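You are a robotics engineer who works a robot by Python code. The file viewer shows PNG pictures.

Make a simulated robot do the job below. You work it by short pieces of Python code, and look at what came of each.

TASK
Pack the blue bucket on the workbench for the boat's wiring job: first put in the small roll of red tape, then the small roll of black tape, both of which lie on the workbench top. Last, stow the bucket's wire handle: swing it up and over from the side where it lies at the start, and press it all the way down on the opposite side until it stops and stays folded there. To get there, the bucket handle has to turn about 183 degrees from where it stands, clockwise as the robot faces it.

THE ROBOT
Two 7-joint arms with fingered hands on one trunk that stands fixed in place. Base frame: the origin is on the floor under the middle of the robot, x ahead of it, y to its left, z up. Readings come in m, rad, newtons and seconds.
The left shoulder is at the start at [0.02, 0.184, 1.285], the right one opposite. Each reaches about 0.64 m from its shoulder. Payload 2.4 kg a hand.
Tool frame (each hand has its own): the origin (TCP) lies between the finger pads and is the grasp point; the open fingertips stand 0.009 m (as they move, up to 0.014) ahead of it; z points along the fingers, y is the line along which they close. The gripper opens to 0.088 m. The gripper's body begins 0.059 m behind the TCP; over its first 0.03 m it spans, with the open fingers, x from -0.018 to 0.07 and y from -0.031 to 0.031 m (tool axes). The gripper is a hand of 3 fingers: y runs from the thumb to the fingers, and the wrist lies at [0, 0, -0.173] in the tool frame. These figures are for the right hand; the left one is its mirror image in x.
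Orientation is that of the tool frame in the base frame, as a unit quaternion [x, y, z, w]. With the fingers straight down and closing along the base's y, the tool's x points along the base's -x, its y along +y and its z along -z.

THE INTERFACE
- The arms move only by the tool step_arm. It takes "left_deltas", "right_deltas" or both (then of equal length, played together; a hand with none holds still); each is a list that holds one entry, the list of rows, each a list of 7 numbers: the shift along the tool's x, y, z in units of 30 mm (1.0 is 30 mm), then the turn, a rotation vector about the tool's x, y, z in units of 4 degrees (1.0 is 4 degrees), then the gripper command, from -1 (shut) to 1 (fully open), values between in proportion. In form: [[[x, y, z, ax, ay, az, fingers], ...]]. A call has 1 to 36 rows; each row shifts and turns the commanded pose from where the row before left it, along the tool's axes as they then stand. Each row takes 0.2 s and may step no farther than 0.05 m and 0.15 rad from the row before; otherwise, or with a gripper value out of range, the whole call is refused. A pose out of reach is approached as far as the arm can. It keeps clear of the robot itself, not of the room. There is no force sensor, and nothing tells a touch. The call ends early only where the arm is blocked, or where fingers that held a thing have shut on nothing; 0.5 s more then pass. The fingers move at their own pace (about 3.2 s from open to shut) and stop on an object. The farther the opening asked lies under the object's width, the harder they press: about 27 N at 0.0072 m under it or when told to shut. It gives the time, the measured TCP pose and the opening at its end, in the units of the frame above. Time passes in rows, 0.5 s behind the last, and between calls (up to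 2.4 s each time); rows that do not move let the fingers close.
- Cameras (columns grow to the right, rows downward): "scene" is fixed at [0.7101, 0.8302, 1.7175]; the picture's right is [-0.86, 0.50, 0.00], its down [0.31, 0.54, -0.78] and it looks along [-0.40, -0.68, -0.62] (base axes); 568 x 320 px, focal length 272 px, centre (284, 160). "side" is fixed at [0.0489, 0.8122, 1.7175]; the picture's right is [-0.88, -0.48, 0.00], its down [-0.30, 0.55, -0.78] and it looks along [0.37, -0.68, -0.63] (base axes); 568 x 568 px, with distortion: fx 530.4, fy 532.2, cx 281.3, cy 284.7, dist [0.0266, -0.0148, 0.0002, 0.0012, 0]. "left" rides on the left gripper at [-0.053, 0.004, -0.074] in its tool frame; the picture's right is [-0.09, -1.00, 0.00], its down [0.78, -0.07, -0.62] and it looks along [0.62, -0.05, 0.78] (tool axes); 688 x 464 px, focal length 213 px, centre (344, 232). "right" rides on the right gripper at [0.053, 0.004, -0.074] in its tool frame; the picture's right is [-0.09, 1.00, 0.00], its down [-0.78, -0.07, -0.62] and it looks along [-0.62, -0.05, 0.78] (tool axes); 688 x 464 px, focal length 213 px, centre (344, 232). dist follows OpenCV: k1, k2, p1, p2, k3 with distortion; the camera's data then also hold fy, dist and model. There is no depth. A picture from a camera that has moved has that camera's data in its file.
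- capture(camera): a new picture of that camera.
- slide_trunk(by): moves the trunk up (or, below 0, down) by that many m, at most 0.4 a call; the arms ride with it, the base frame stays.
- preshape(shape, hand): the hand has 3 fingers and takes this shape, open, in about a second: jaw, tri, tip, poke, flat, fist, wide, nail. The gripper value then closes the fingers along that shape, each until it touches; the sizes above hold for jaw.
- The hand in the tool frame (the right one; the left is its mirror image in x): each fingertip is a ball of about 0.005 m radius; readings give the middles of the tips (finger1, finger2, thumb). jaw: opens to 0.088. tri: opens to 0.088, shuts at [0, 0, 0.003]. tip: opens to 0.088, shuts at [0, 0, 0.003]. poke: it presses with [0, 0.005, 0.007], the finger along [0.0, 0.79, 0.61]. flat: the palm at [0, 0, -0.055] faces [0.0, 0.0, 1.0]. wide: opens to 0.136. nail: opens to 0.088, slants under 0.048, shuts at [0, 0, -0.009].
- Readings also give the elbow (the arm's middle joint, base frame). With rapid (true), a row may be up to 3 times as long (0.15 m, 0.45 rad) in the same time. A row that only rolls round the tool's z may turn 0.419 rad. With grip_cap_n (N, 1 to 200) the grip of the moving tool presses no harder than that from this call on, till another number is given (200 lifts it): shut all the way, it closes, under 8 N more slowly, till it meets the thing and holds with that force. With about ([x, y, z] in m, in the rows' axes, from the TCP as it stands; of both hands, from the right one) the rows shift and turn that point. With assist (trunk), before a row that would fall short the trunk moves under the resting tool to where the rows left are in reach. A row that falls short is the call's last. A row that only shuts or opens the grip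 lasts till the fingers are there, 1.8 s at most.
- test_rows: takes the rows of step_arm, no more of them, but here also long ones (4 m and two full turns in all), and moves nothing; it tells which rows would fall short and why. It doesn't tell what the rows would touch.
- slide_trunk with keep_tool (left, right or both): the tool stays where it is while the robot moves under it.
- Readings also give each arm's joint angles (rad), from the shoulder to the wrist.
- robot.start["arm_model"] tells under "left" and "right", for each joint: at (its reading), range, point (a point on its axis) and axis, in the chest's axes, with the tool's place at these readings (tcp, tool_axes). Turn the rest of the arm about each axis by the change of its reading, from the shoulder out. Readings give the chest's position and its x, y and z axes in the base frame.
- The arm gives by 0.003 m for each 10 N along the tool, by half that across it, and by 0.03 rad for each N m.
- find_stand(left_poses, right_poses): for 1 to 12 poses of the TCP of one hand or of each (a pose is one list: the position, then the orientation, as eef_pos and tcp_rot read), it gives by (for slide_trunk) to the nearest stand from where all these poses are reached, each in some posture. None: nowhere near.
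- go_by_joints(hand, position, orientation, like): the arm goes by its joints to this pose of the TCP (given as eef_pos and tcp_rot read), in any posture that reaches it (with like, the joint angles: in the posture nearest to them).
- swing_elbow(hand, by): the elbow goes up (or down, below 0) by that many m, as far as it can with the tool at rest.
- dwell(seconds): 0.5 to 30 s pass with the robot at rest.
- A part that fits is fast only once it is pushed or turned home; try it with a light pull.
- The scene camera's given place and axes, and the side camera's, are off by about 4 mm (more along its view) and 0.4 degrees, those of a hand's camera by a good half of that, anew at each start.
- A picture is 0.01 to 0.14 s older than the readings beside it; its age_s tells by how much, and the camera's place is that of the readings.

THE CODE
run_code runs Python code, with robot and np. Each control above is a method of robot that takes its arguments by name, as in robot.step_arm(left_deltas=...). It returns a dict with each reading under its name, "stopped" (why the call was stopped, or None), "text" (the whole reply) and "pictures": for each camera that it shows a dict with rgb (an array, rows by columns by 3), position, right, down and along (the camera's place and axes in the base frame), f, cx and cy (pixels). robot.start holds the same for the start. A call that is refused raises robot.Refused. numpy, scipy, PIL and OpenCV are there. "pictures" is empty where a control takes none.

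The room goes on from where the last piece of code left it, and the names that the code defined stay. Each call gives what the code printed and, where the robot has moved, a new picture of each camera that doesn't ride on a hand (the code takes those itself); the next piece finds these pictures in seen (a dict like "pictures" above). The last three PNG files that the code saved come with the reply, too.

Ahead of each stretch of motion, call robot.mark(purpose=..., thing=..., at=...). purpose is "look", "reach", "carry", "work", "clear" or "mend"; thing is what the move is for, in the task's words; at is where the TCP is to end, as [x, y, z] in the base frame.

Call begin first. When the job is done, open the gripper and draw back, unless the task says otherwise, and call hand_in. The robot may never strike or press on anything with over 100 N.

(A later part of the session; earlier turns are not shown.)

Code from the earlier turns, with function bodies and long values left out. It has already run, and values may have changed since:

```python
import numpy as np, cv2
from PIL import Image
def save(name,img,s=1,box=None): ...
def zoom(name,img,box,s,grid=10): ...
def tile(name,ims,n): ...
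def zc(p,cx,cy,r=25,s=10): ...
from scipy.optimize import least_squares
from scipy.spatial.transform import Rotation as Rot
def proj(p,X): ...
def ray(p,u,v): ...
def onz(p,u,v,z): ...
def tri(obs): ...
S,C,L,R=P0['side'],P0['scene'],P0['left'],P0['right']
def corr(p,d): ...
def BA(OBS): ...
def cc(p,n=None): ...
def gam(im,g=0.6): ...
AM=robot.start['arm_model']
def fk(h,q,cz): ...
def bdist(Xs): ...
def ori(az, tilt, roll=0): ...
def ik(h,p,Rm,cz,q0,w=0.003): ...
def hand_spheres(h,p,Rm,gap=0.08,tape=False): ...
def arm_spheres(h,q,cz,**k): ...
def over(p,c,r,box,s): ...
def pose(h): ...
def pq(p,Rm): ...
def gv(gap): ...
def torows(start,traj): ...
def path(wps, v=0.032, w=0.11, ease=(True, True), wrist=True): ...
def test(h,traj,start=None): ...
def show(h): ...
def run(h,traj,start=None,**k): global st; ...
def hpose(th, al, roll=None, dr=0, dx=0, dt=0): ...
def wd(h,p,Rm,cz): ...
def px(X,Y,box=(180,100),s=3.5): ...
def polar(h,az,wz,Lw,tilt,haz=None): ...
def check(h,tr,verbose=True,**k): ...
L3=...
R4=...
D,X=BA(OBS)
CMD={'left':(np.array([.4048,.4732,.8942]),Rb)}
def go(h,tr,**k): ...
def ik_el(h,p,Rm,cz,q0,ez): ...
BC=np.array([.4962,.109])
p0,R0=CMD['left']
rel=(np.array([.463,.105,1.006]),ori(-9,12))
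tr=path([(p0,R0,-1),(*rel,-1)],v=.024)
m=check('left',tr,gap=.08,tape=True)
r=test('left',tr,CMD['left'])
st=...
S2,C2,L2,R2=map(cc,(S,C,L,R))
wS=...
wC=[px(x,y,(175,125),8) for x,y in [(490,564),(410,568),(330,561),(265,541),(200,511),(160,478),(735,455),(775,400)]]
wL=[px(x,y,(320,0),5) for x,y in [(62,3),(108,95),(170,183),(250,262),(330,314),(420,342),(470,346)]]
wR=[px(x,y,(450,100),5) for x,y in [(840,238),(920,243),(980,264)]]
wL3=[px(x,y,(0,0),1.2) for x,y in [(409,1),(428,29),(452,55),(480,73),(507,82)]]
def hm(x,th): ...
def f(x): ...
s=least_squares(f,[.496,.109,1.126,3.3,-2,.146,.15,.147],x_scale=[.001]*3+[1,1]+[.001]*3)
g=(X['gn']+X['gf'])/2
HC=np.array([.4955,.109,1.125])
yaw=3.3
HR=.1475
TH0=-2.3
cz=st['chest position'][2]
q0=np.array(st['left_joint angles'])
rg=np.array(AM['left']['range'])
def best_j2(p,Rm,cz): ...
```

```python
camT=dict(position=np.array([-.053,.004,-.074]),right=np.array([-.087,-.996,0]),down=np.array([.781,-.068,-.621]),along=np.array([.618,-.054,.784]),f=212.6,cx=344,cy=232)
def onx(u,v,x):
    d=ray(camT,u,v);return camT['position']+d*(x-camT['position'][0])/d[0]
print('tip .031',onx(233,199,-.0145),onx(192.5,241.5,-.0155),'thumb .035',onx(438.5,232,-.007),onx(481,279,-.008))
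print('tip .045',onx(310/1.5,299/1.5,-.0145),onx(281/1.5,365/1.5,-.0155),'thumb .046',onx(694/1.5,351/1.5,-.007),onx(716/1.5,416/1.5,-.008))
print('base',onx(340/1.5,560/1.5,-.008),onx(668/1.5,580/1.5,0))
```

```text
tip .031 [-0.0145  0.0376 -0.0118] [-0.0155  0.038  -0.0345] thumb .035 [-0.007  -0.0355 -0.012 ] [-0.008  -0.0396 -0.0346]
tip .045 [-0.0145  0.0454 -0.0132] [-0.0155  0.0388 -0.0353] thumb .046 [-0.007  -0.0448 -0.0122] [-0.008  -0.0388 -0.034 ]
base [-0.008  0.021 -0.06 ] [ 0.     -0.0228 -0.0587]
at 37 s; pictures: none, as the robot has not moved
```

```python
def finger_pts(gap):
    ty=gap/2+.0055;ys=[.005,.015,.031,.045]
    K1=np.array([np.interp(ty,ys,[.025,.031,.038,.0388]),np.interp(ty,ys,[-.03,-.031,-.0345,-.035])])
    K2=np.array([np.interp(ty,ys,[.016,.025,.0376,.0454]),np.interp(ty,ys,[-.009,-.0094,-.012,-.013])])
    ch=[np.array([ty,.003]),K2,K1,np.array([.021,-.06])];rr=[.005,.007,.0085,.009];P_=[];R_=[]
    for i in range(3):
        for t in np.linspace(0,1,5)[:-1 if i<2 else None]:
            P_.append(ch[i]*(1-t)+ch[i+1]*t);R_.append(rr[i]*(1-t)+rr[i+1]*t)
    P_=np.array(P_);n=len(P_)
    return np.vstack([np.c_[np.full(n,.008),P_],np.c_[np.full(n,-.008),P_],np.c_[np.zeros(n),-P_[:,0],P_[:,1]]]),np.tile(R_,3),n
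def rimdist(Xs):
    d=Xs[:,:2]-BC;a=np.degrees(np.arctan2(d[:,1],d[:,0]));r=np.hypot(*d.T)
    sp=np.interp(np.abs(a-93),[0,4,10,20,28],[.0095,.009,.0058,.001,0]);z=Xs[:,2]
    d1=np.hypot(r-(.136+sp),z-1.140)-.003
    d2=np.hypot(r-(.134+sp*.6),z-np.clip(z,1.122,1.14))-.0015
    d3=np.hypot(r-(.098+(np.clip(z,.88,1.122)-.88)*.12),z-np.clip(z,.88,1.122))-.0015
    return np.minimum(np.minimum(d1,d2),d3)
def HM(th): return (Rot.from_euler('z',yaw,degrees=True)*Rot.from_euler('x',th,degrees=True)).as_matrix()
def handledist(Xs,th):
    q=(Xs-HC)@HM(th)
    dg=np.linalg.norm(q-np.c_[np.clip(q[:,0],-.036,.036),np.full(len(q),HR),np.zeros(len(q))],axis=1)-.01
    dw=np.hypot(np.hypot(q[:,0],q[:,1])-.146,q[:,2])-.002;dw[(q[:,1]<0)|(np.abs(q[:,0])<.04)]=1
    return dg,dw
def cage(th,al,roll,gap,dx=-.025,dy=0,back=0,dr=0,dt=0):
    p,Rm=hpose(th,al,roll,dx=dx,dr=dr,dt=dt)
    return p+Rm[:,1]*dy-Rm[:,2]*(.003+back),Rm,gv(gap)
def rep(th,w,q=None):
    p,Rm,g=w;gap=(g+1)*.044;F,r,n=finger_pts(gap);Xs=p+F@Rm.T
    dr=(rimdist(Xs)-r).reshape(3,n);dg,dw=handledist(Xs,th);dg=(dg-r).reshape(3,n);dw=(dw-r).reshape(3,n)
    c,rr=hand_spheres('left',p,Rm);c=c[:9];rr=rr[:9]
    print('th %6.1f gap %.3f'%(th,gap),'rim',(dr.min(1)*1e3).round(1),'grip',(dg.min(1)*1e3).round(1),dg.argmin(1),'wire',(dw.min(1)*1e3).round(1),'body %.0f %.0f'%((rimdist(c)-rr).min()*1e3,(handledist(c,th)[1]-rr).min()*1e3),'wd %.3f'%wd('left',p,Rm,cz),'' if q is None else q.round(2))
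for al,roll in ((45,32),(52,35),(60,38)):
    print('alpha',al)
    for back in (.05,.03,.02,.01,.005,0): rep(TH0,cage(TH0,al,roll,.046,dy=-.010,back=back))
    for th,gap in ((-2.3,.046),(2,.040),(5,.034),(8,.028),(11,.022),(14,.02),(20,.02)): rep(th,cage(th,al,roll+(th-TH0)*.9,gap,dy=-(gap-.019)/2))
```

```text
alpha 45
th   -2.3 gap 0.046 rim [53.  54.9 35.9] grip [31.1 33.7 42.7] [0 0 0] wire [41.1 47.  48.6] body 91 88 wd 0.336 
th   -2.3 gap 0.046 rim [37.7 41.7 19.2] grip [13.9 17.9 30.1] [0 0 0] wire [26.1 31.6 37. ] body 72 69 wd 0.342 
th   -2.3 gap 0.046 rim [31.  34.6 12.1] grip [ 7.2 12.1 26.1] [0 0 0] wire [20.  34.  35.2] body 62 59 wd 0.345 
th   -2.3 gap 0.046 rim [25.6 28.1  7.7] grip [ 3.6  7.5 24.1] [0 0 0] wire [18.2 33.9 38.6] body 53 50 wd 0.349 
th   -2.3 gap 0.046 rim [23.6 25.3  7.3] grip [ 3.6  5.7 23.7] [0 0 0] wire [21.3 34.2 38.7] body 48 45 wd 0.350 
th   -2.3 gap 0.046 rim [22.1 22.9  7.4] grip [ 4.3  4.3 23.5] [0 0 0] wire [22.  34.4 38.8] body 44 40 wd 0.352 
th   -2.3 gap 0.046 rim [18.7 19.8 10.8] grip [ 1.  1. 27.] [0 0 0] wire [18.7 32.2 41.8] body 43 40 wd 0.352 
th    2.0 gap 0.040 rim [12.9 17.3 14.4] grip [ 1.  1. 21.] [0 0 0] wire [19.1 32.6 37.5] body 45 40 wd 0.351 
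th    5.0 gap 0.034 rim [11.7 13.5 15.6] grip [ 1.  1. 15.] [0 0 0] wire [19.5 33.1 33.3] body 47 41 wd 0.351 
th    8.0 gap 0.028 rim [ 9.  10.4 17. ] grip [1. 1. 9.] [0 0 0] wire [22.7 33.7 29.1] body 49 41 wd 0.351 
th   11.0 gap 0.022 rim [ 5.7 10.5 18.9] grip [1. 1. 3.] [0 0 0] wire [23.2 38.3 25.1] body 52 41 wd 0.351 
th   14.0 gap 0.020 rim [ 6.1 13.7 24.5] grip [1. 1. 1.] [0 0 0] wire [23.4 38.6 23.9] body 55 42 wd 0.351 
th   20.0 gap 0.020 rim [15.8 25.  38.9] grip [1. 1. 1.] [0 0 0] wire [23.4 38.6 23.9] body 63 42 wd 0.352 
alpha 52
th   -2.3 gap 0.046 rim [50.5 53.6 31.4] grip [30.3 32.6 41.9] [0 0 0] wire [38.2 45.  44.8] body 83 80 wd 0.309 
th   -2.3 gap 0.046 rim [36.4 41.2 16.2] grip [13.3 16.9 29.5] [0 0 0] wire [24.6 30.7 34.8] body 64 61 wd 0.317 
th   -2.3 gap 0.046 rim [30.3 34.4 10. ] grip [ 6.7 11.2 25.7] [0 0 0] wire [19.2 30.2 31.6] body 55 52 wd 0.322 
th   -2.3 gap 0.046 rim [25.4 28.4  7. ] grip [ 3.6  7.3 24. ] [0 0 0] wire [17.8 33.2 35. ] body 47 42 wd 0.327 
th   -2.3 gap 0.046 rim [23.6 25.8  7. ] grip [ 3.8  5.7 23.6] [0 0 0] wire [20.9 33.4 35.8] body 42 38 wd 0.330 
th   -2.3 gap 0.046 rim [22.3 23.5  7.4] grip [ 4.5  4.5 23.5] [0 0 0] wire [21.7 30.5 35.9] body 38 33 wd 0.332 
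th   -2.3 gap 0.046 rim [18.8 20.4 10.8] grip [ 1.3  1.3 27. ] [0 0 0] wire [18.4 28.  39. ] body 36 33 wd 0.332 
th    2.0 gap 0.040 rim [13.  18.4 14. ] grip [ 1.3  1.3 21. ] [0 0 0] wire [18.8 31.8 34.4] body 38 33 wd 0.331 
th    5.0 gap 0.034 rim [11.8 13.9 15.1] grip [ 1.3  1.3 15. ] [0 0 0] wire [19.2 32.4 29.7] body 40 34 wd 0.331 
th    8.0 gap 0.028 rim [ 9.1 11.4 16.5] grip [1.3 1.3 9. ] [0 0 0] wire [19.7 33.  27.4] body 43 34 wd 0.331 
th   11.0 gap 0.022 rim [ 5.7 11.9 18.4] grip [1.3 1.3 3. ] [0 0 0] wire [22.8 33.7 23.4] body 45 35 wd 0.331 
th   14.0 gap 0.020 rim [ 6.1 15.2 24. ] grip [1.3 1.3 1. ] [0 0 0] wire [23.  33.9 22.1] body 48 35 wd 0.331 
th   20.0 gap 0.020 rim [15.7 26.6 38.4] grip [1.3 1.3 1. ] [0 0 0] wire [22.9 33.9 22.2] body 56 35 wd 0.332 
alpha 60
th   -2.3 gap 0.046 rim [47.3 52.1 25.8] grip [29.6 31.5 41.1] [0 0 0] wire [34.8 42.2 39.9] body 74 69 wd 0.281 
th   -2.3 gap 0.046 rim [34.8 40.2 12.4] grip [12.7 15.7 29. ] [0 0 0] wire [22.9 29.3 32.2] body 56 51 wd 0.293 
th   -2.3 gap 0.046 rim [29.4 34.   7.6] grip [ 6.4 10.2 25.3] [0 0 0] wire [18.4 26.4 30. ] body 48 42 wd 0.299 
th   -2.3 gap 0.046 rim [25.2 28.6  6.3] grip [ 3.7  7.  23.8] [0 0 0] wire [17.5 29.3 33.4] body 39 33 wd 0.306 
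th   -2.3 gap 0.046 rim [23.6 26.2  6.6] grip [ 4.   5.8 23.6] [0 0 0] wire [20.6 29.5 34.4] body 35 29 wd 0.309 
th   -2.3 gap 0.046 rim [22.4 24.   7.6] grip [ 4.8  4.8 23.5] [0 0 0] wire [21.5 29.7 34.3] body 31 25 wd 0.312 
th   -2.3 gap 0.046 rim [19. 21. 11.] grip [ 1.5  1.5 27. ] [0 0 0] wire [18.1 27.1 37.6] body 29 24 wd 0.311 
th    2.0 gap 0.040 rim [13.1 18.8 13.6] grip [ 1.5  1.5 21. ] [0 0 0] wire [18.5 27.6 32.9] body 30 25 wd 0.311 
th    5.0 gap 0.034 rim [11.8 14.4 14.5] grip [ 1.5  1.5 15. ] [0 0 0] wire [19.  28.2 28.2] body 32 25 wd 0.311 
th    8.0 gap 0.028 rim [ 9.2 12.4 16. ] grip [1.5 1.5 9. ] [0 0 0] wire [19.5 28.8 23.6] body 35 26 wd 0.311 
th   11.0 gap 0.022 rim [ 5.7 13.3 17.9] grip [1.5 1.5 3. ] [0 0 0] wire [22.3 29.4 19.1] body 37 27 wd 0.311 
th   14.0 gap 0.020 rim [ 6.1 16.8 23.5] grip [1.5 1.5 1. ] [0 0 0] wire [22.5 29.6 17.7] body 40 27 wd 0.311 
th   20.0 gap 0.020 rim [15.7 28.1 37.9] grip [1.5 1.5 1. ] [0 0 0] wire [22.5 29.6 17.8] body 46 28 wd 0.311
at 37 s; pictures: none, as the robot has not moved
```

```python
G0=.048
def sched(th):
    al=np.interp(th,[0,90,165],[45,55,63]);roll=np.interp(th,[TH0,14,90,165,181],[28,40,90,130,134]);return al,roll
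pre=cage(TH0,45,28,G0,dy=-.010,back=.04)
p0,R0=CMD['left']
wps=[(p0,R0,gv(.076)),(np.array([.470,.115,1.13]),ori(-9,18),gv(.066)),(np.array([.468,.18,1.205]),hpose(0,28,72)[1],gv(.058)),(np.array([.448,.268,1.195]),hpose(0,40,42)[1],gv(G0)),pre]
trA=path(wps,v=.032,w=.11)
q=np.array(st['left_joint angles'])
for w in trA:
    q,e=ik('left',w[0],w[1],cz,q);rep(TH0,w,q)
print(check('left',trA,False,gap=.05))
sw=[cage(TH0,45,28,G0,dy=-.010)]
for th in (14,30,45,60,75,90,105,120,135,150,165):
    w=cage(th,*sched(th),.02);sw.append(w);q,e=ik('left',w[0],w[1],cz,q);rep(th,w,q)
def press(th,gap,out=.002,dx=-.026,al=None,roll=None):
    a,b=sched(th);al=al or a;roll=roll or b
    p,Rm=hpose(th,al,roll,dx=dx,dr=out,dt=-np.sqrt(.015**2-out**2))
    return p-Rm@np.array([.008,gap/2+.0055,.003]),Rm,gv(gap)
for th in (165,170,175,181):
    w=press(th,.032);sw.append(w);q,e=ik('left',w[0],w[1],cz,q);rep(th,w,q)
print(len(trA),len(sw))
r=test('left',trA+sw,CMD['left'])
```

```text
th   -2.3 gap 0.075 rim [52.6 63.8 44.1] grip [110.9 111.8 154.6] [ 8  8 12] wire [ 94.6 991.  991. ] body 29 55 wd 0.414 [ 1.91  0.26  0.91  1.15  2.    1.04 -0.99]
th   -2.3 gap 0.074 rim [56.3 67.2 48.3] grip [100.7 102.3 150.2] [ 8  8 12] wire [ 87.6 991.  991. ] body 32 52 wd 0.414 [ 1.95  0.27  0.93  1.16  2.02  1.07 -1.  ]
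th   -2.3 gap 0.072 rim [60.3 70.8 54.9] grip [ 90.1  92.8 147.1] [ 8  8 12] wire [ 83.4 991.  991. ] body 38 57 wd 0.414 [ 2.01  0.28  0.95  1.15  2.03  1.12 -1.02]
th   -2.3 gap 0.069 rim [61.5 72.6 62.3] grip [ 84.5  87.5 148.1] [ 5  4 12] wire [ 84.2 991.  991. ] body 48 65 wd 0.416 [ 2.07  0.3   0.97  1.14  2.05  1.17 -1.04]
th   -2.3 gap 0.066 rim [63.1 72.7 71.1] grip [ 82.2  86.4 152.5] [ 4  4 12] wire [ 91.9 991.  991. ] body 61 81 wd 0.417 [ 2.13  0.31  0.99  1.13  2.06  1.21 -1.06]
th   -2.3 gap 0.064 rim [65.5 75.2 86.3] grip [ 83.6  87.7 156. ] [ 4  4 12] wire [ 98.2 991.  991. ] body 74 95 wd 0.415 [ 2.17  0.36  1.01  1.15  2.08  1.19 -1.01]
th   -2.3 gap 0.062 rim [ 58.8  68.4 105.6] grip [ 78.6  82.6 150.5] [3 1 0] wire [ 95.3 991.  131.2] body 85 106 wd 0.411 [ 2.22  0.45  1.02  1.18  2.1   1.17 -0.98]
th   -2.3 gap 0.060 rim [ 53.5  62.  113.8] grip [ 71.9  76.2 138.3] [0 0 0] wire [ 86.9 124.2 139.5] body 93 115 wd 0.407 [ 2.27  0.55  1.03  1.22  2.1   1.15 -0.96]
th   -2.3 gap 0.058 rim [ 49.2  56.9 108.4] grip [ 66.9  71.9 128.3] [0 0 0] wire [ 82.9 118.  141. ] body 97 118 wd 0.402 [ 2.3   0.64  1.03  1.27  2.11  1.11 -0.93]
th   -2.3 gap 0.056 rim [ 45.   52.8 101.3] grip [ 61.9  67.6 120.2] [0 0 0] wire [ 76.2 108.8 137.7] body 97 117 wd 0.395 [ 2.3   0.75  1.05  1.32  2.12  1.05 -0.93]
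th   -2.3 gap 0.054 rim [40.  47.5 90.9] grip [ 54.8  61.7 108.7] [0 0 0] wire [ 68.1  98.8 128.4] body 96 114 wd 0.390 [ 2.3   0.86  1.06  1.37  2.14  1.   -0.95]
th   -2.3 gap 0.052 rim [38.6 45.7 80.6] grip [49.2 57.3 97.3] [0 0 0] wire [ 63.6  86.5 118. ] body 96 112 wd 0.385 [ 2.28  0.98  1.08  1.41  2.17  0.94 -0.99]
th   -2.3 gap 0.050 rim [40.8 47.5 72.9] grip [46.  55.1 88.5] [0 0 0] wire [ 58.1  81.9 108.6] body 97 110 wd 0.380 [ 2.25  1.08  1.1   1.45  2.21  0.88 -1.03]
th   -2.3 gap 0.048 rim [42.  48.5 68. ] grip [42.5 52.  82.2] [0 0 0] wire [53.5 75.5 94.9] body 97 107 wd 0.372 [ 2.22  1.18  1.11  1.5   2.25  0.8  -1.06]
th   -2.3 gap 0.048 rim [39.  44.6 57.6] grip [32.4 41.3 70.2] [0 0 0] wire [44.2 57.6 78. ] body 92 98 wd 0.361 [ 2.17  1.27  1.12  1.58  2.3   0.69 -1.08]
th   -2.3 gap 0.048 rim [40.1 43.8 43.5] grip [23.4 30.6 54.1] [0 0 0] wire [35.7 43.6 61.9] body 86 88 wd 0.351 [ 2.11  1.34  1.11  1.65  2.36  0.59 -1.14]
th   -2.3 gap 0.048 rim [44.7 47.  33.8] grip [21.6 26.4 42.3] [0 0 0] wire [33.4 40.1 49.7] body 83 82 wd 0.344 [ 2.05  1.38  1.12  1.69  2.42  0.52 -1.21]
th   -2.3 gap 0.048 rim [45.8 49.7 29.6] grip [22.7 25.8 36.6] [0 0 0] wire [33.8 39.6 43.7] body 83 79 wd 0.341 [ 2.01  1.4   1.12  1.71  2.47  0.48 -1.25]
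0.02050167111490754
th   14.0 gap 0.020 rim [ 4.2 12.2 25. ] grip [1.6 1.6 0.5] [0 0 0] wire [23.3 34.6 24. ] body 54 41 wd 0.349 [ 2.22  1.19  0.96  1.66  2.15  0.46 -0.94]
th   30.0 gap 0.020 rim [35.9 45.4 64. ] grip [1.6 1.6 0.5] [0 0 0] wire [22.7 34.2 24.3] body 74 40 wd 0.346 [ 2.42  1.06  0.86  1.68  1.91  0.56 -0.68]
th   45.0 gap 0.020 rim [68.5 79.1 98.7] grip [1.7 1.7 0.5] [0 0 0] wire [22.  33.8 24.6] body 97 39 wd 0.347 [ 2.52  0.9   0.83  1.68  1.79  0.66 -0.54]
th   60.0 gap 0.020 rim [ 99.9 111.5 130.2] grip [1.7 1.7 0.5] [0 0 0] wire [21.4 33.3 24.9] body 119 37 wd 0.352 [ 2.58  0.72  0.83  1.64  1.73  0.75 -0.46]
th   75.0 gap 0.020 rim [128.2 140.9 157.1] grip [1.8 1.8 0.5] [0 0 0] wire [20.6 32.8 25.1] body 134 36 wd 0.360 [ 2.6   0.52  0.84  1.59  1.69  0.83 -0.42]
th   90.0 gap 0.020 rim [149.4 164.6 157.1] grip [1.8 1.8 0.5] [0 0 0] wire [19.9 32.2 25.4] body 138 34 wd 0.370 [ 2.59  0.32  0.84  1.52  1.67  0.91 -0.4 ]
th  105.0 gap 0.020 rim [149.8 163.5 134.8] grip [1.9 1.9 0.5] [0 0 0] wire [18.8 28.  25.8] body 130 33 wd 0.381 [ 2.57  0.14  0.85  1.44  1.65  0.97 -0.38]
th  120.0 gap 0.020 rim [123.7 134.8 105.9] grip [1.9 1.9 0.5] [0 0 0] wire [17.7 27.2 23. ] body 110 31 wd 0.391 [ 2.52 -0.03  0.84  1.36  1.62  1.03 -0.37]
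th  135.0 gap 0.020 rim [ 91.4 101.7  74.7] grip [2.  2.  0.5] [0 0 0] wire [16.4 26.2 23.4] body 85 29 wd 0.401 [ 2.46 -0.19  0.81  1.27  1.58  1.08 -0.37]
th  150.0 gap 0.020 rim [56.6 66.6 43. ] grip [2.  2.  0.5] [0 0 0] wire [15.2 25.2 23.7] body 59 27 wd 0.409 [ 2.38 -0.34  0.76  1.2   1.54  1.12 -0.37]
th  165.0 gap 0.020 rim [20.5 30.6 16.3] grip [2.1 2.1 0.5] [0 0 0] wire [13.9 24.1 23.9] body 38 25 wd 0.416 [ 2.22 -0.4   0.79  1.14  1.36  1.24 -0.39]
th  165.0 gap 0.032 rim [30.7 43.2 38.3] grip [ 0.  11.8 21.3] [0 0 0] wire [20.4 34.8 47.4] body 53 41 wd 0.432 [ 2.07 -0.4   0.98  0.97  1.18  1.37 -0.52]
th  170.0 gap 0.032 rim [19.9 33.1 39.2] grip [ 0.  12.2 22.3] [0 0 0] wire [20.2 34.8 48.4] body 51 41 wd 0.434 [ 1.98 -0.4   1.05  0.93  1.05  1.43 -0.55]
th  175.0 gap 0.032 rim [11.  24.4 42.7] grip [-0.  12.5 23.2] [0 0 0] wire [19.9 34.8 49.4] body 50 42 wd 0.437 [ 1.89 -0.4   1.13  0.91  0.92  1.48 -0.58]
th  181.0 gap 0.032 rim [ 7.5 17.9 47.4] grip [-0.  12.9 24.4] [0 0 0] wire [19.6 34.7 50.7] body 50 43 wd 0.439 [ 1.78 -0.4   1.21  0.88  0.77  1.53 -0.62]
18 16
every row is in reach
left fingertips at the last pose, as now bent (base frame): [[0.486, -0.034, 1.162], [0.478, -0.024, 1.153], [0.485, -0.093, 1.096]]
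at 37 s; pictures: scene, side
```

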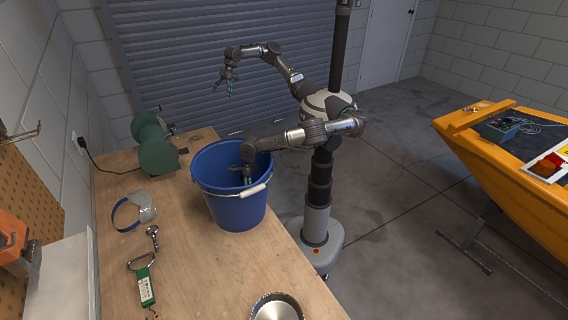

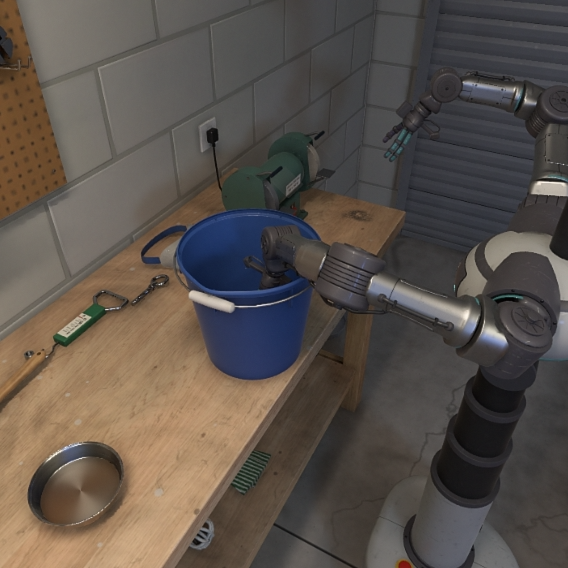

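```python
robot.mark(purpose='reach',thing="bucket's wire handle",at=sw[0][0].tolist())
go('left',trA)
def cap(c):
    H=robot.capture(camera=c)['pictures'][c];H['name']=c;return H
def draw(H,th,box,s,extra=True):
    im=zoom(None,gam(H['rgb'],.7),box,s);p=cc(H);M=HM(th)
    def poly(Q,col):
        Q=Q[(Q-p['position'])@p['along']>.01]
        if len(Q)==0: return
        uv=((proj(p,Q)+.5-box[:2])*s)
        for a in uv:
            if np.abs(a).max()<5000: cv2.circle(im,(int(a[0]),int(a[1])),1,col,-1)
    if extra:
        a=np.linspace(0,np.pi,60);poly(HC+np.c_[.145*np.cos(a),.1465*np.sin(a),0*a]@M.T,(255,0,0))
        ax=HC+np.c_[np.linspace(-.04,.04,17),np.full(17,HR),np.zeros(17)]@M.T;poly(ax,(0,255,0))
        n=np.cross(M[:,0],ax[8]-p['position']);n/=np.linalg.norm(n);poly(ax+.01*n,(0,255,0));poly(ax-.01*n,(0,255,0))
        a=np.linspace(0,2*np.pi,120);sp=np.interp(np.abs(np.degrees(a)-93),[0,4,10,20,28],[.0095,.009,.0058,.001,0])
        poly(np.c_[BC[0]+(.136+sp)*np.cos(a),BC[1]+(.136+sp)*np.sin(a),0*a+1.140],(255,255,0))
    return im
L6=cap('left')
Image.fromarray(draw(L6,TH0,(0,0,688,464),2)).save('a.png')
Image.fromarray(draw(L6,TH0,(220,80,460,300),5)).save('b.png')
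```

```text
t 40.5 stopped None chest [0.0007, 0.0008, 1.1846]
  left eef_pos [0.4303, 0.2765, 1.1422]
  left tcp_rot [-0.221, 0.786, -0.465, 0.342]
  left finger_gap 0.0478
  left fingertips [[-0.0082, 0.0287, 0.0038], [0.0082, 0.0301, 0.0043], [0.0006, -0.0297, 0.0016]]
  left joint angles [1.988, 1.403, 1.157, 1.714, 2.438, 0.485, -1.227]
  left elbow [0.0822, 0.4149, 1.2003]
  err [-0.0001  0.0014  0.    ] [-0.1477 -0.1269 -0.0358]
at 41 s; pictures: scene, side, a.png, b.png
```

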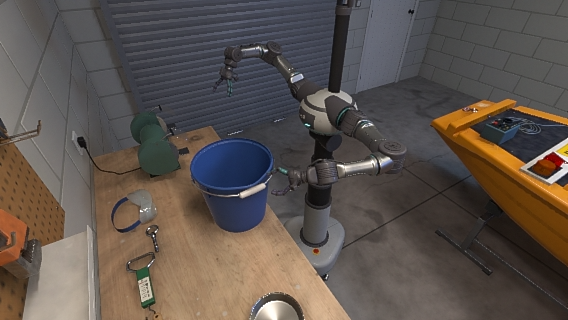

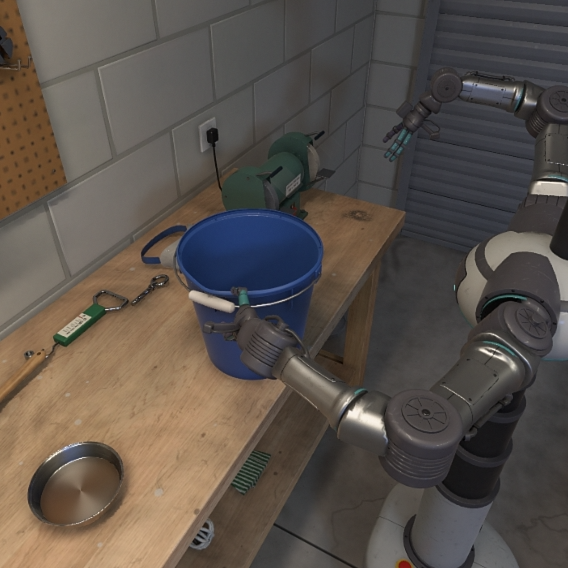

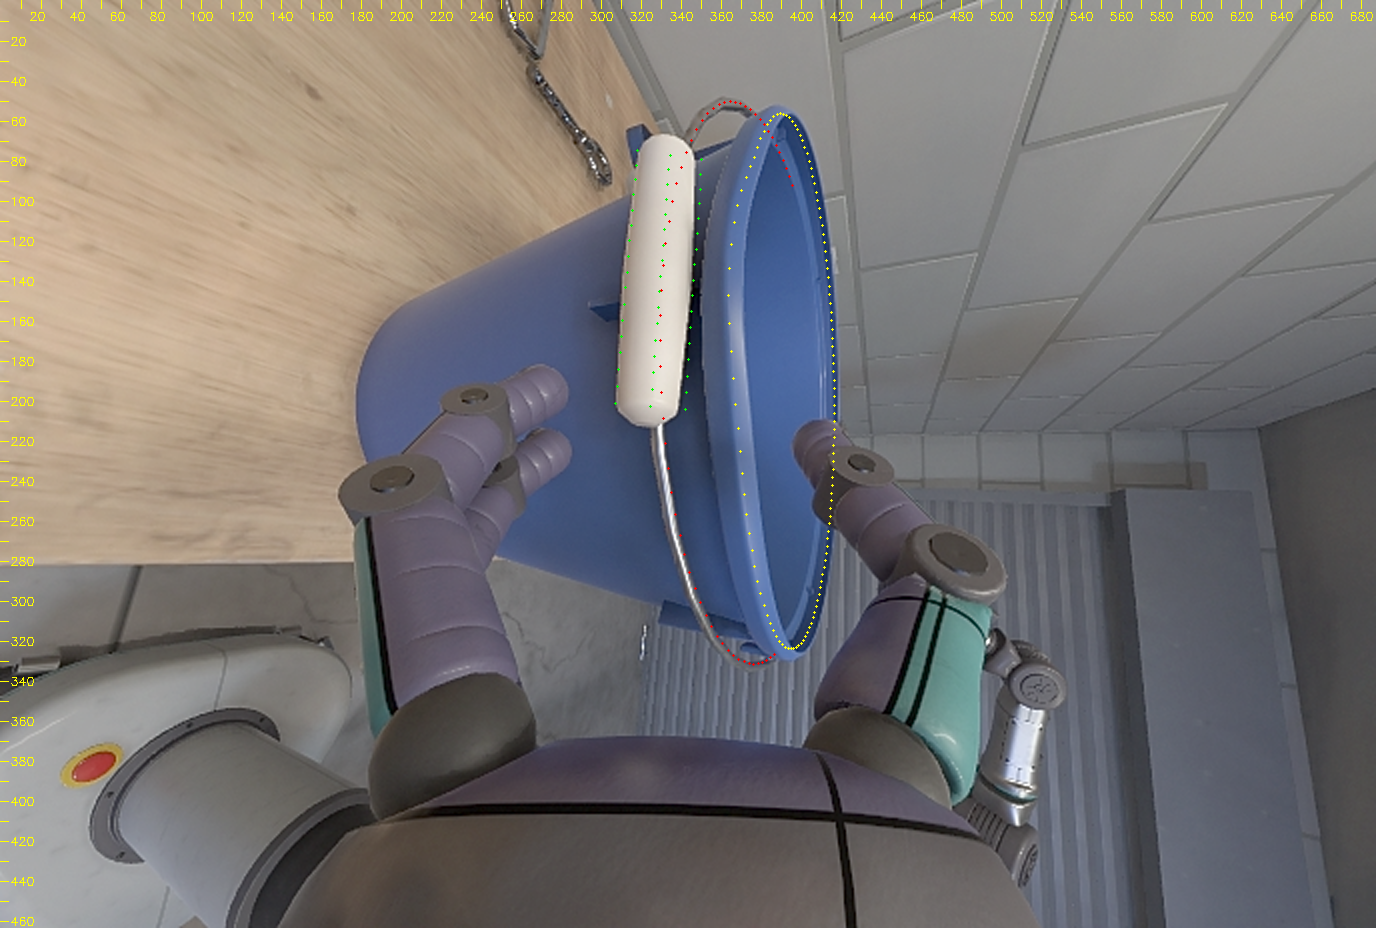

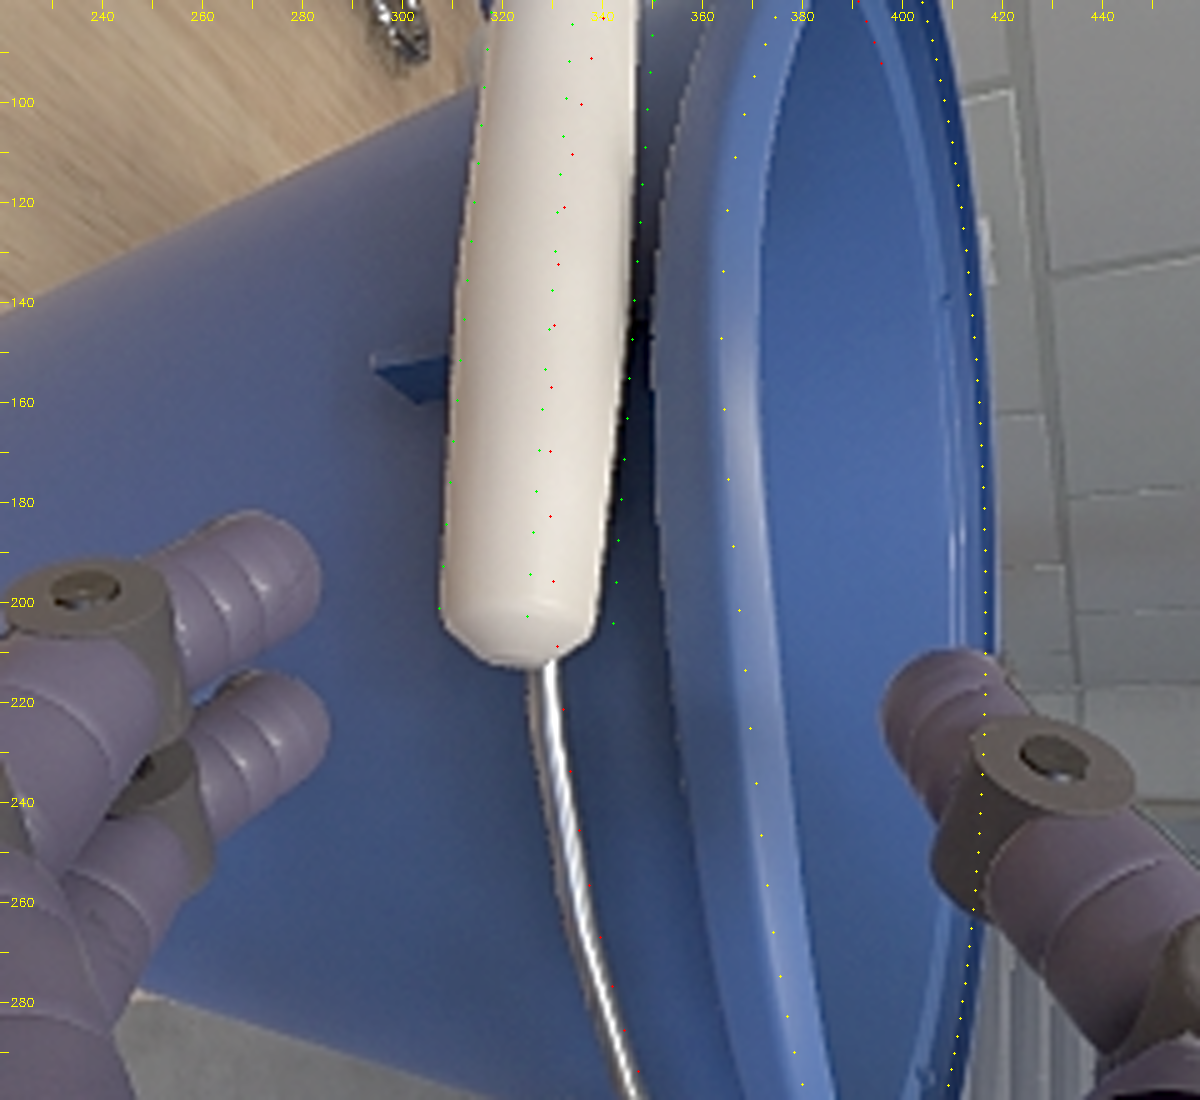

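```python
TH0=-2.6
def sched(th):
    al=np.interp(th,[0,90,165],[45,55,63]);roll=np.interp(th,[TH0,14,90,165,181],[28,42,92,130,134]);return al,roll
GC=.017
trB=[cage(TH0,45,28,G0,dy=-.0105,back=b) for b in (.032,.018,.006,0)]
trL=[cage(th,*sched(th),gap,dy=-(gap-GC)/2) for th,gap in ((TH0,G0),(-.5,.043),(2,.038),(4.5,.033),(7,.028),(10,.0225),(13,GC),(17,GC),(21,GC),(24,GC))]
for w in trB: rep(TH0,w)
for th,w in zip((TH0,-.5,2,4.5,7,10,13,17,21,24),trL): rep(th,w)
r=test('left',trB+trL,CMD['left'])
if 'every row is in reach' in r['text']:
    robot.mark(purpose='reach',thing="bucket's wire handle",at=trB[-1][0].tolist())
    go('left',trB,grip_cap_n=8)
    L7=cap('left')
    robot.mark(purpose='work',thing="bucket's wire handle",at=trL[-1][0].tolist())
    if not st['stopped']: go('left',trL)
    L8=cap('left')
    tile('a.png',[draw(L7,TH0,(220,40,480,340),2.6),draw(L8,24,(220,40,480,340),2.6)],2)
    tile('b.png',[draw(cap('side'),24,(160,190,340,390),4),draw(cap('scene'),24,(185,125,295,240),7)],2)
```

```text
th   -2.6 gap 0.048 rim [39.6 43.8 22.5] grip [15.8 19.6 32.4] [0 0 0] wire [27.7 33.4 39.7] body 75 72 wd 0.343 
th   -2.6 gap 0.048 rim [30.3 33.7 12.5] grip [ 6.6 11.4 27. ] [0 0 0] wire [19.2 36.  36.2] body 62 58 wd 0.348 
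th   -2.6 gap 0.048 rim [24.4 26.5  8.3] grip [ 4.1  6.4 25.2] [0 0 0] wire [19.3 35.  40.7] body 51 47 wd 0.352 
th   -2.6 gap 0.048 rim [22.6 23.6  8.3] grip [ 4.8  4.8 25. ] [0 0 0] wire [22.  34.5 40.4] body 45 41 wd 0.354 
th   -2.6 gap 0.048 rim [17.7 19.2 13.3] grip [ 0.1  0.1 30. ] [0 0 0] wire [17.5 31.4 44.7] body 43 41 wd 0.353 
th   -0.5 gap 0.043 rim [14.2 17.1 13.1] grip [ 0.1  0.1 25. ] [0 0 0] wire [17.8 31.7 41.1] body 44 41 wd 0.353 
th    2.0 gap 0.038 rim [11.2 16.1 14. ] grip [ 0.1  0.1 20. ] [0 0 0] wire [18.  32.1 37.5] body 46 41 wd 0.352 
th    4.5 gap 0.033 rim [10.  13.3 15. ] grip [ 0.1  0.1 15. ] [0 0 0] wire [18.3 32.5 33.9] body 47 41 wd 0.351 
th    7.0 gap 0.028 rim [ 9.1 10.1 16.2] grip [ 0.1  0.1 10. ] [0 0 0] wire [21.4 32.9 30.4] body 49 41 wd 0.350 
th   10.0 gap 0.022 rim [ 4.6  9.  18.5] grip [0.1 0.1 4.5] [0 0 0] wire [21.9 33.4 26.6] body 51 41 wd 0.349 
th   13.0 gap 0.017 rim [ 3.7 11.3 21. ] grip [ 0.2  0.2 -1. ] [0 0 0] wire [22.3 33.8 22.9] body 53 41 wd 0.348 
th   17.0 gap 0.017 rim [ 8.7 17.8 30.9] grip [ 0.2  0.2 -1. ] [0 0 0] wire [22.2 33.8 23. ] body 57 41 wd 0.347 
th   21.0 gap 0.017 rim [16.9 26.1 40.7] grip [ 0.2  0.2 -1. ] [0 0 0] wire [22.  33.7 23. ] body 62 40 wd 0.346 
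th   24.0 gap 0.017 rim [23.6 32.9 48. ] grip [ 0.2  0.2 -1. ] [0 0 0] wire [21.9 33.6 23.1] body 66 40 wd 0.346 
every row is in reach
left fingertips at the last pose, as now bent (base frame): [[0.467, 0.269, 1.17], [0.456, 0.261, 1.16], [0.462, 0.221, 1.205]]
t 41.8 stopped None chest [0.0007, 0.0008, 1.1845]
  left eef_pos [0.4604, 0.2526, 1.1286]
  left tcp_rot [-0.221, 0.787, -0.463, 0.342]
  left finger_gap 0.0478
  left fingertips [[-0.0082, 0.0287, 0.0038], [0.0082, 0.0301, 0.0043], [0.0006, -0.0297, 0.0016]]
  left joint angles [1.89, 1.257, 1.178, 1.63, 2.519, 0.393, -1.286]
  left elbow [0.1155, 0.404, 1.2063]
  err [0.0003 0.0011 0.    ] [-0.3813 -0.1382  0.0677]
t 44.3 stopped None chest [0.0007, 0.001, 1.1842]
  left eef_pos [0.4597, 0.2448, 1.1865]
  left tcp_rot [-0.167, 0.851, -0.31, 0.389]
  left finger_gap 0.0145
  left fingertips [[-0.0077, 0.0099, 0.002], [0.0084, 0.0125, 0.0032], [0.0002, -0.0088, 0.002]]
  left joint angles [2.44, 1.082, 0.782, 1.686, 1.998, 0.506, -0.775]
  left elbow [0.1173, 0.3853, 1.2706]
  err [-0.0008  0.0015 -0.    ] [-0.1788 -0.2198  0.2207]
at 44 s; pictures: scene, side, a.png, b.png
```

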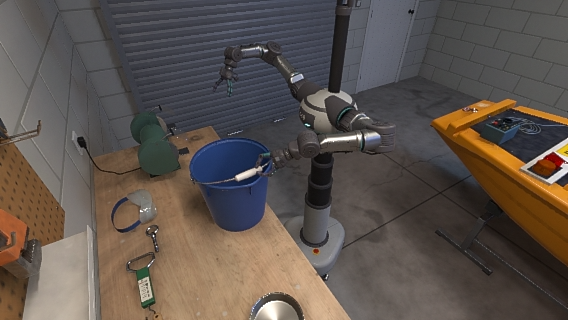

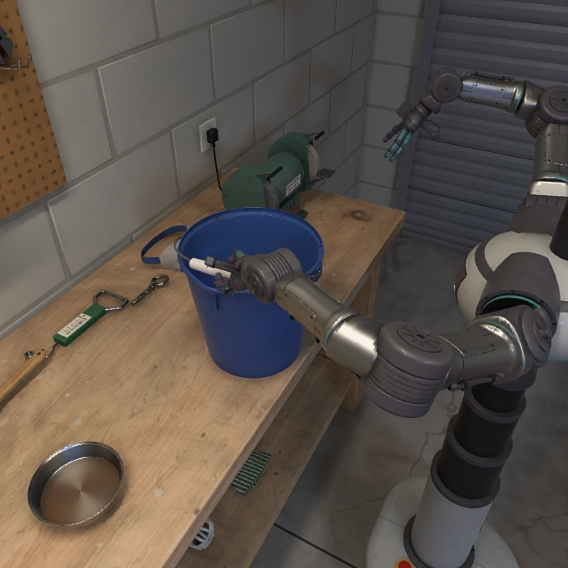

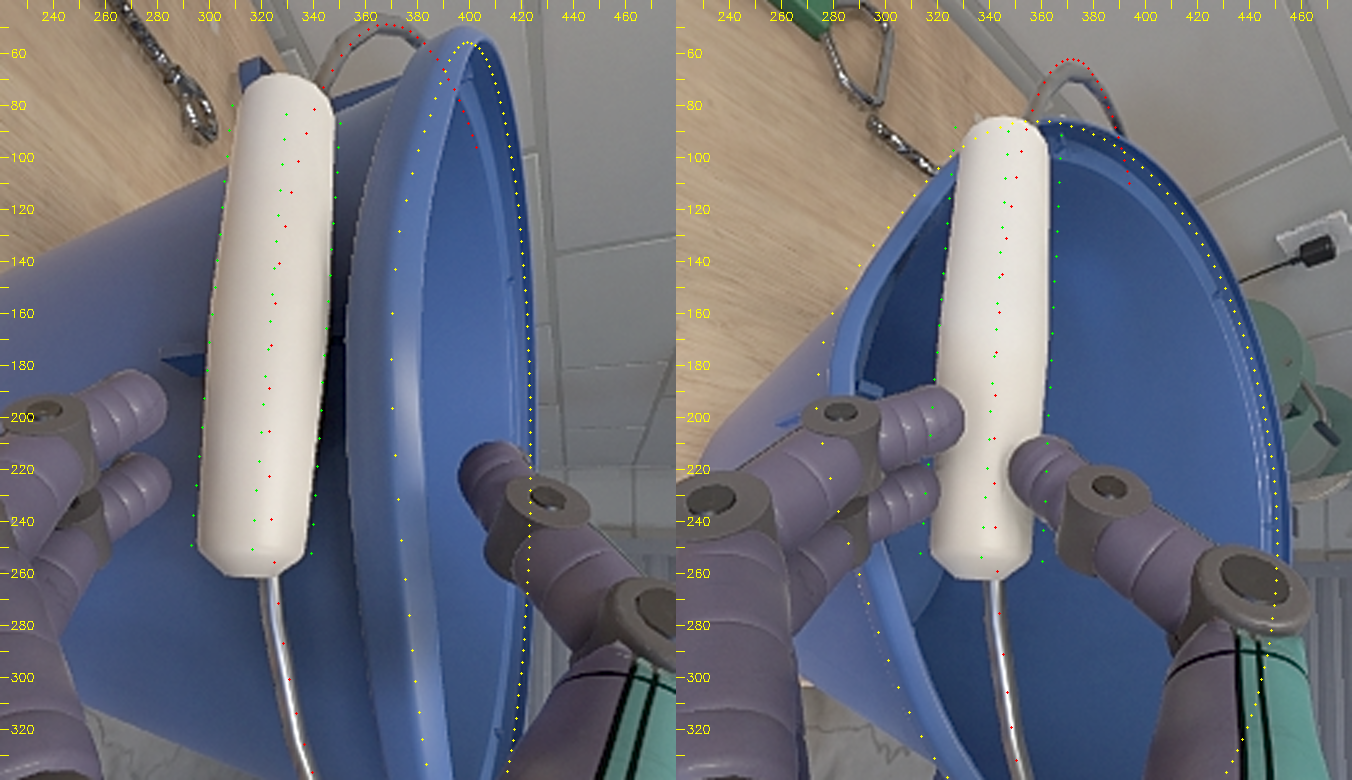

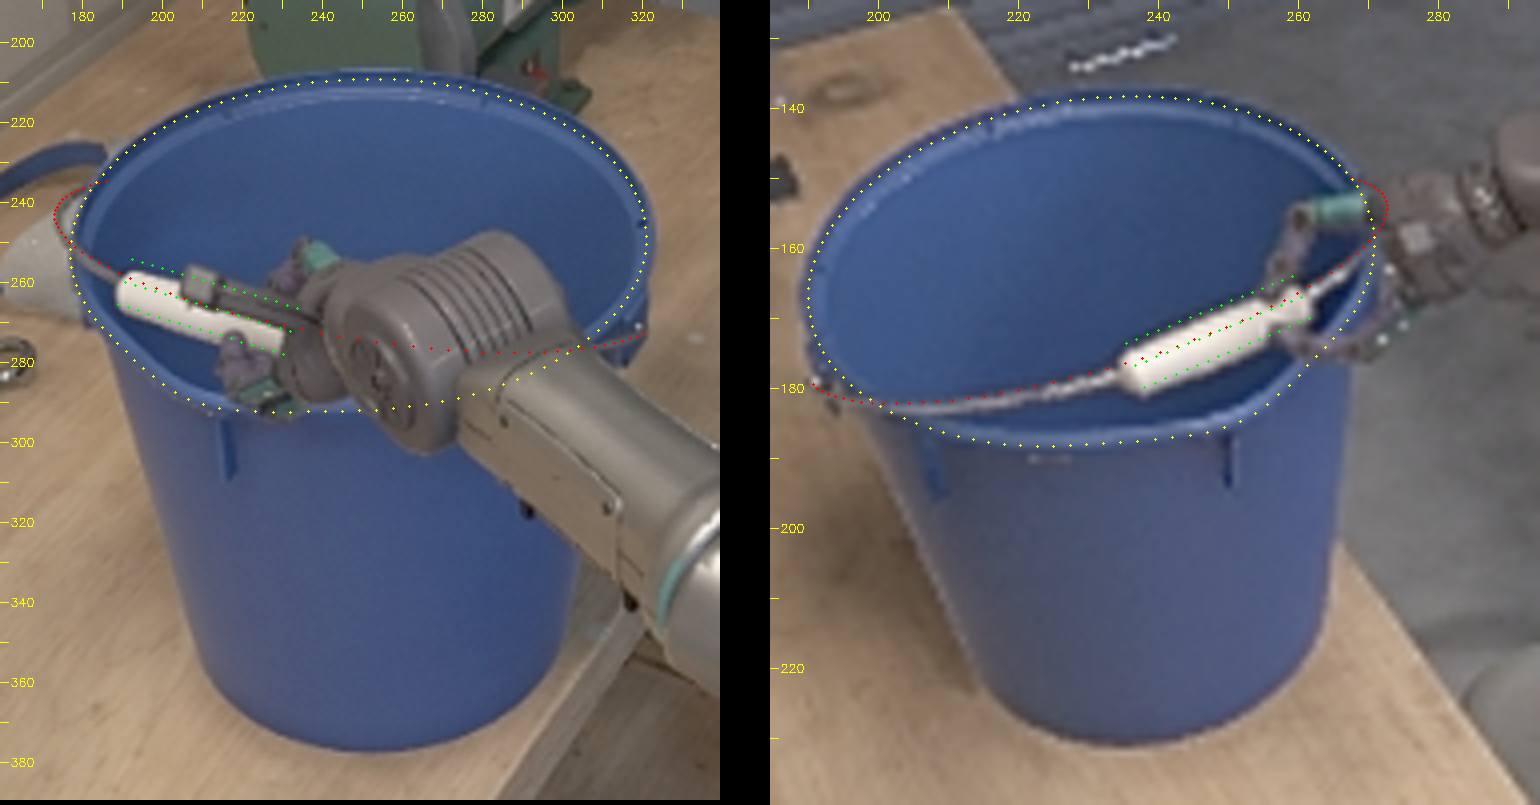

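```python
S8,C8,R8=cap('side'),cap('scene'),cap('right')
def ana(a,b):
    g1=cv2.cvtColor(gam(a['rgb']),cv2.COLOR_RGB2GRAY);g2=cv2.cvtColor(gam(b['rgb']),cv2.COLOR_RGB2GRAY);return np.dstack([g1,g2,g2])
tile('a.png',[zoom(None,ana(S,S8),(160,190,340,390),4),zoom(None,ana(C,C8),(185,125,295,240),7)],2)
zoom('b.png',ana(R4,R8),(430,30,688,260),4.5)
Image.fromarray(draw(L8,24,(180,40,520,400),3.4)).save('c.png')
```

```text
at 44 s; pictures: a.png, b.png, c.png
```

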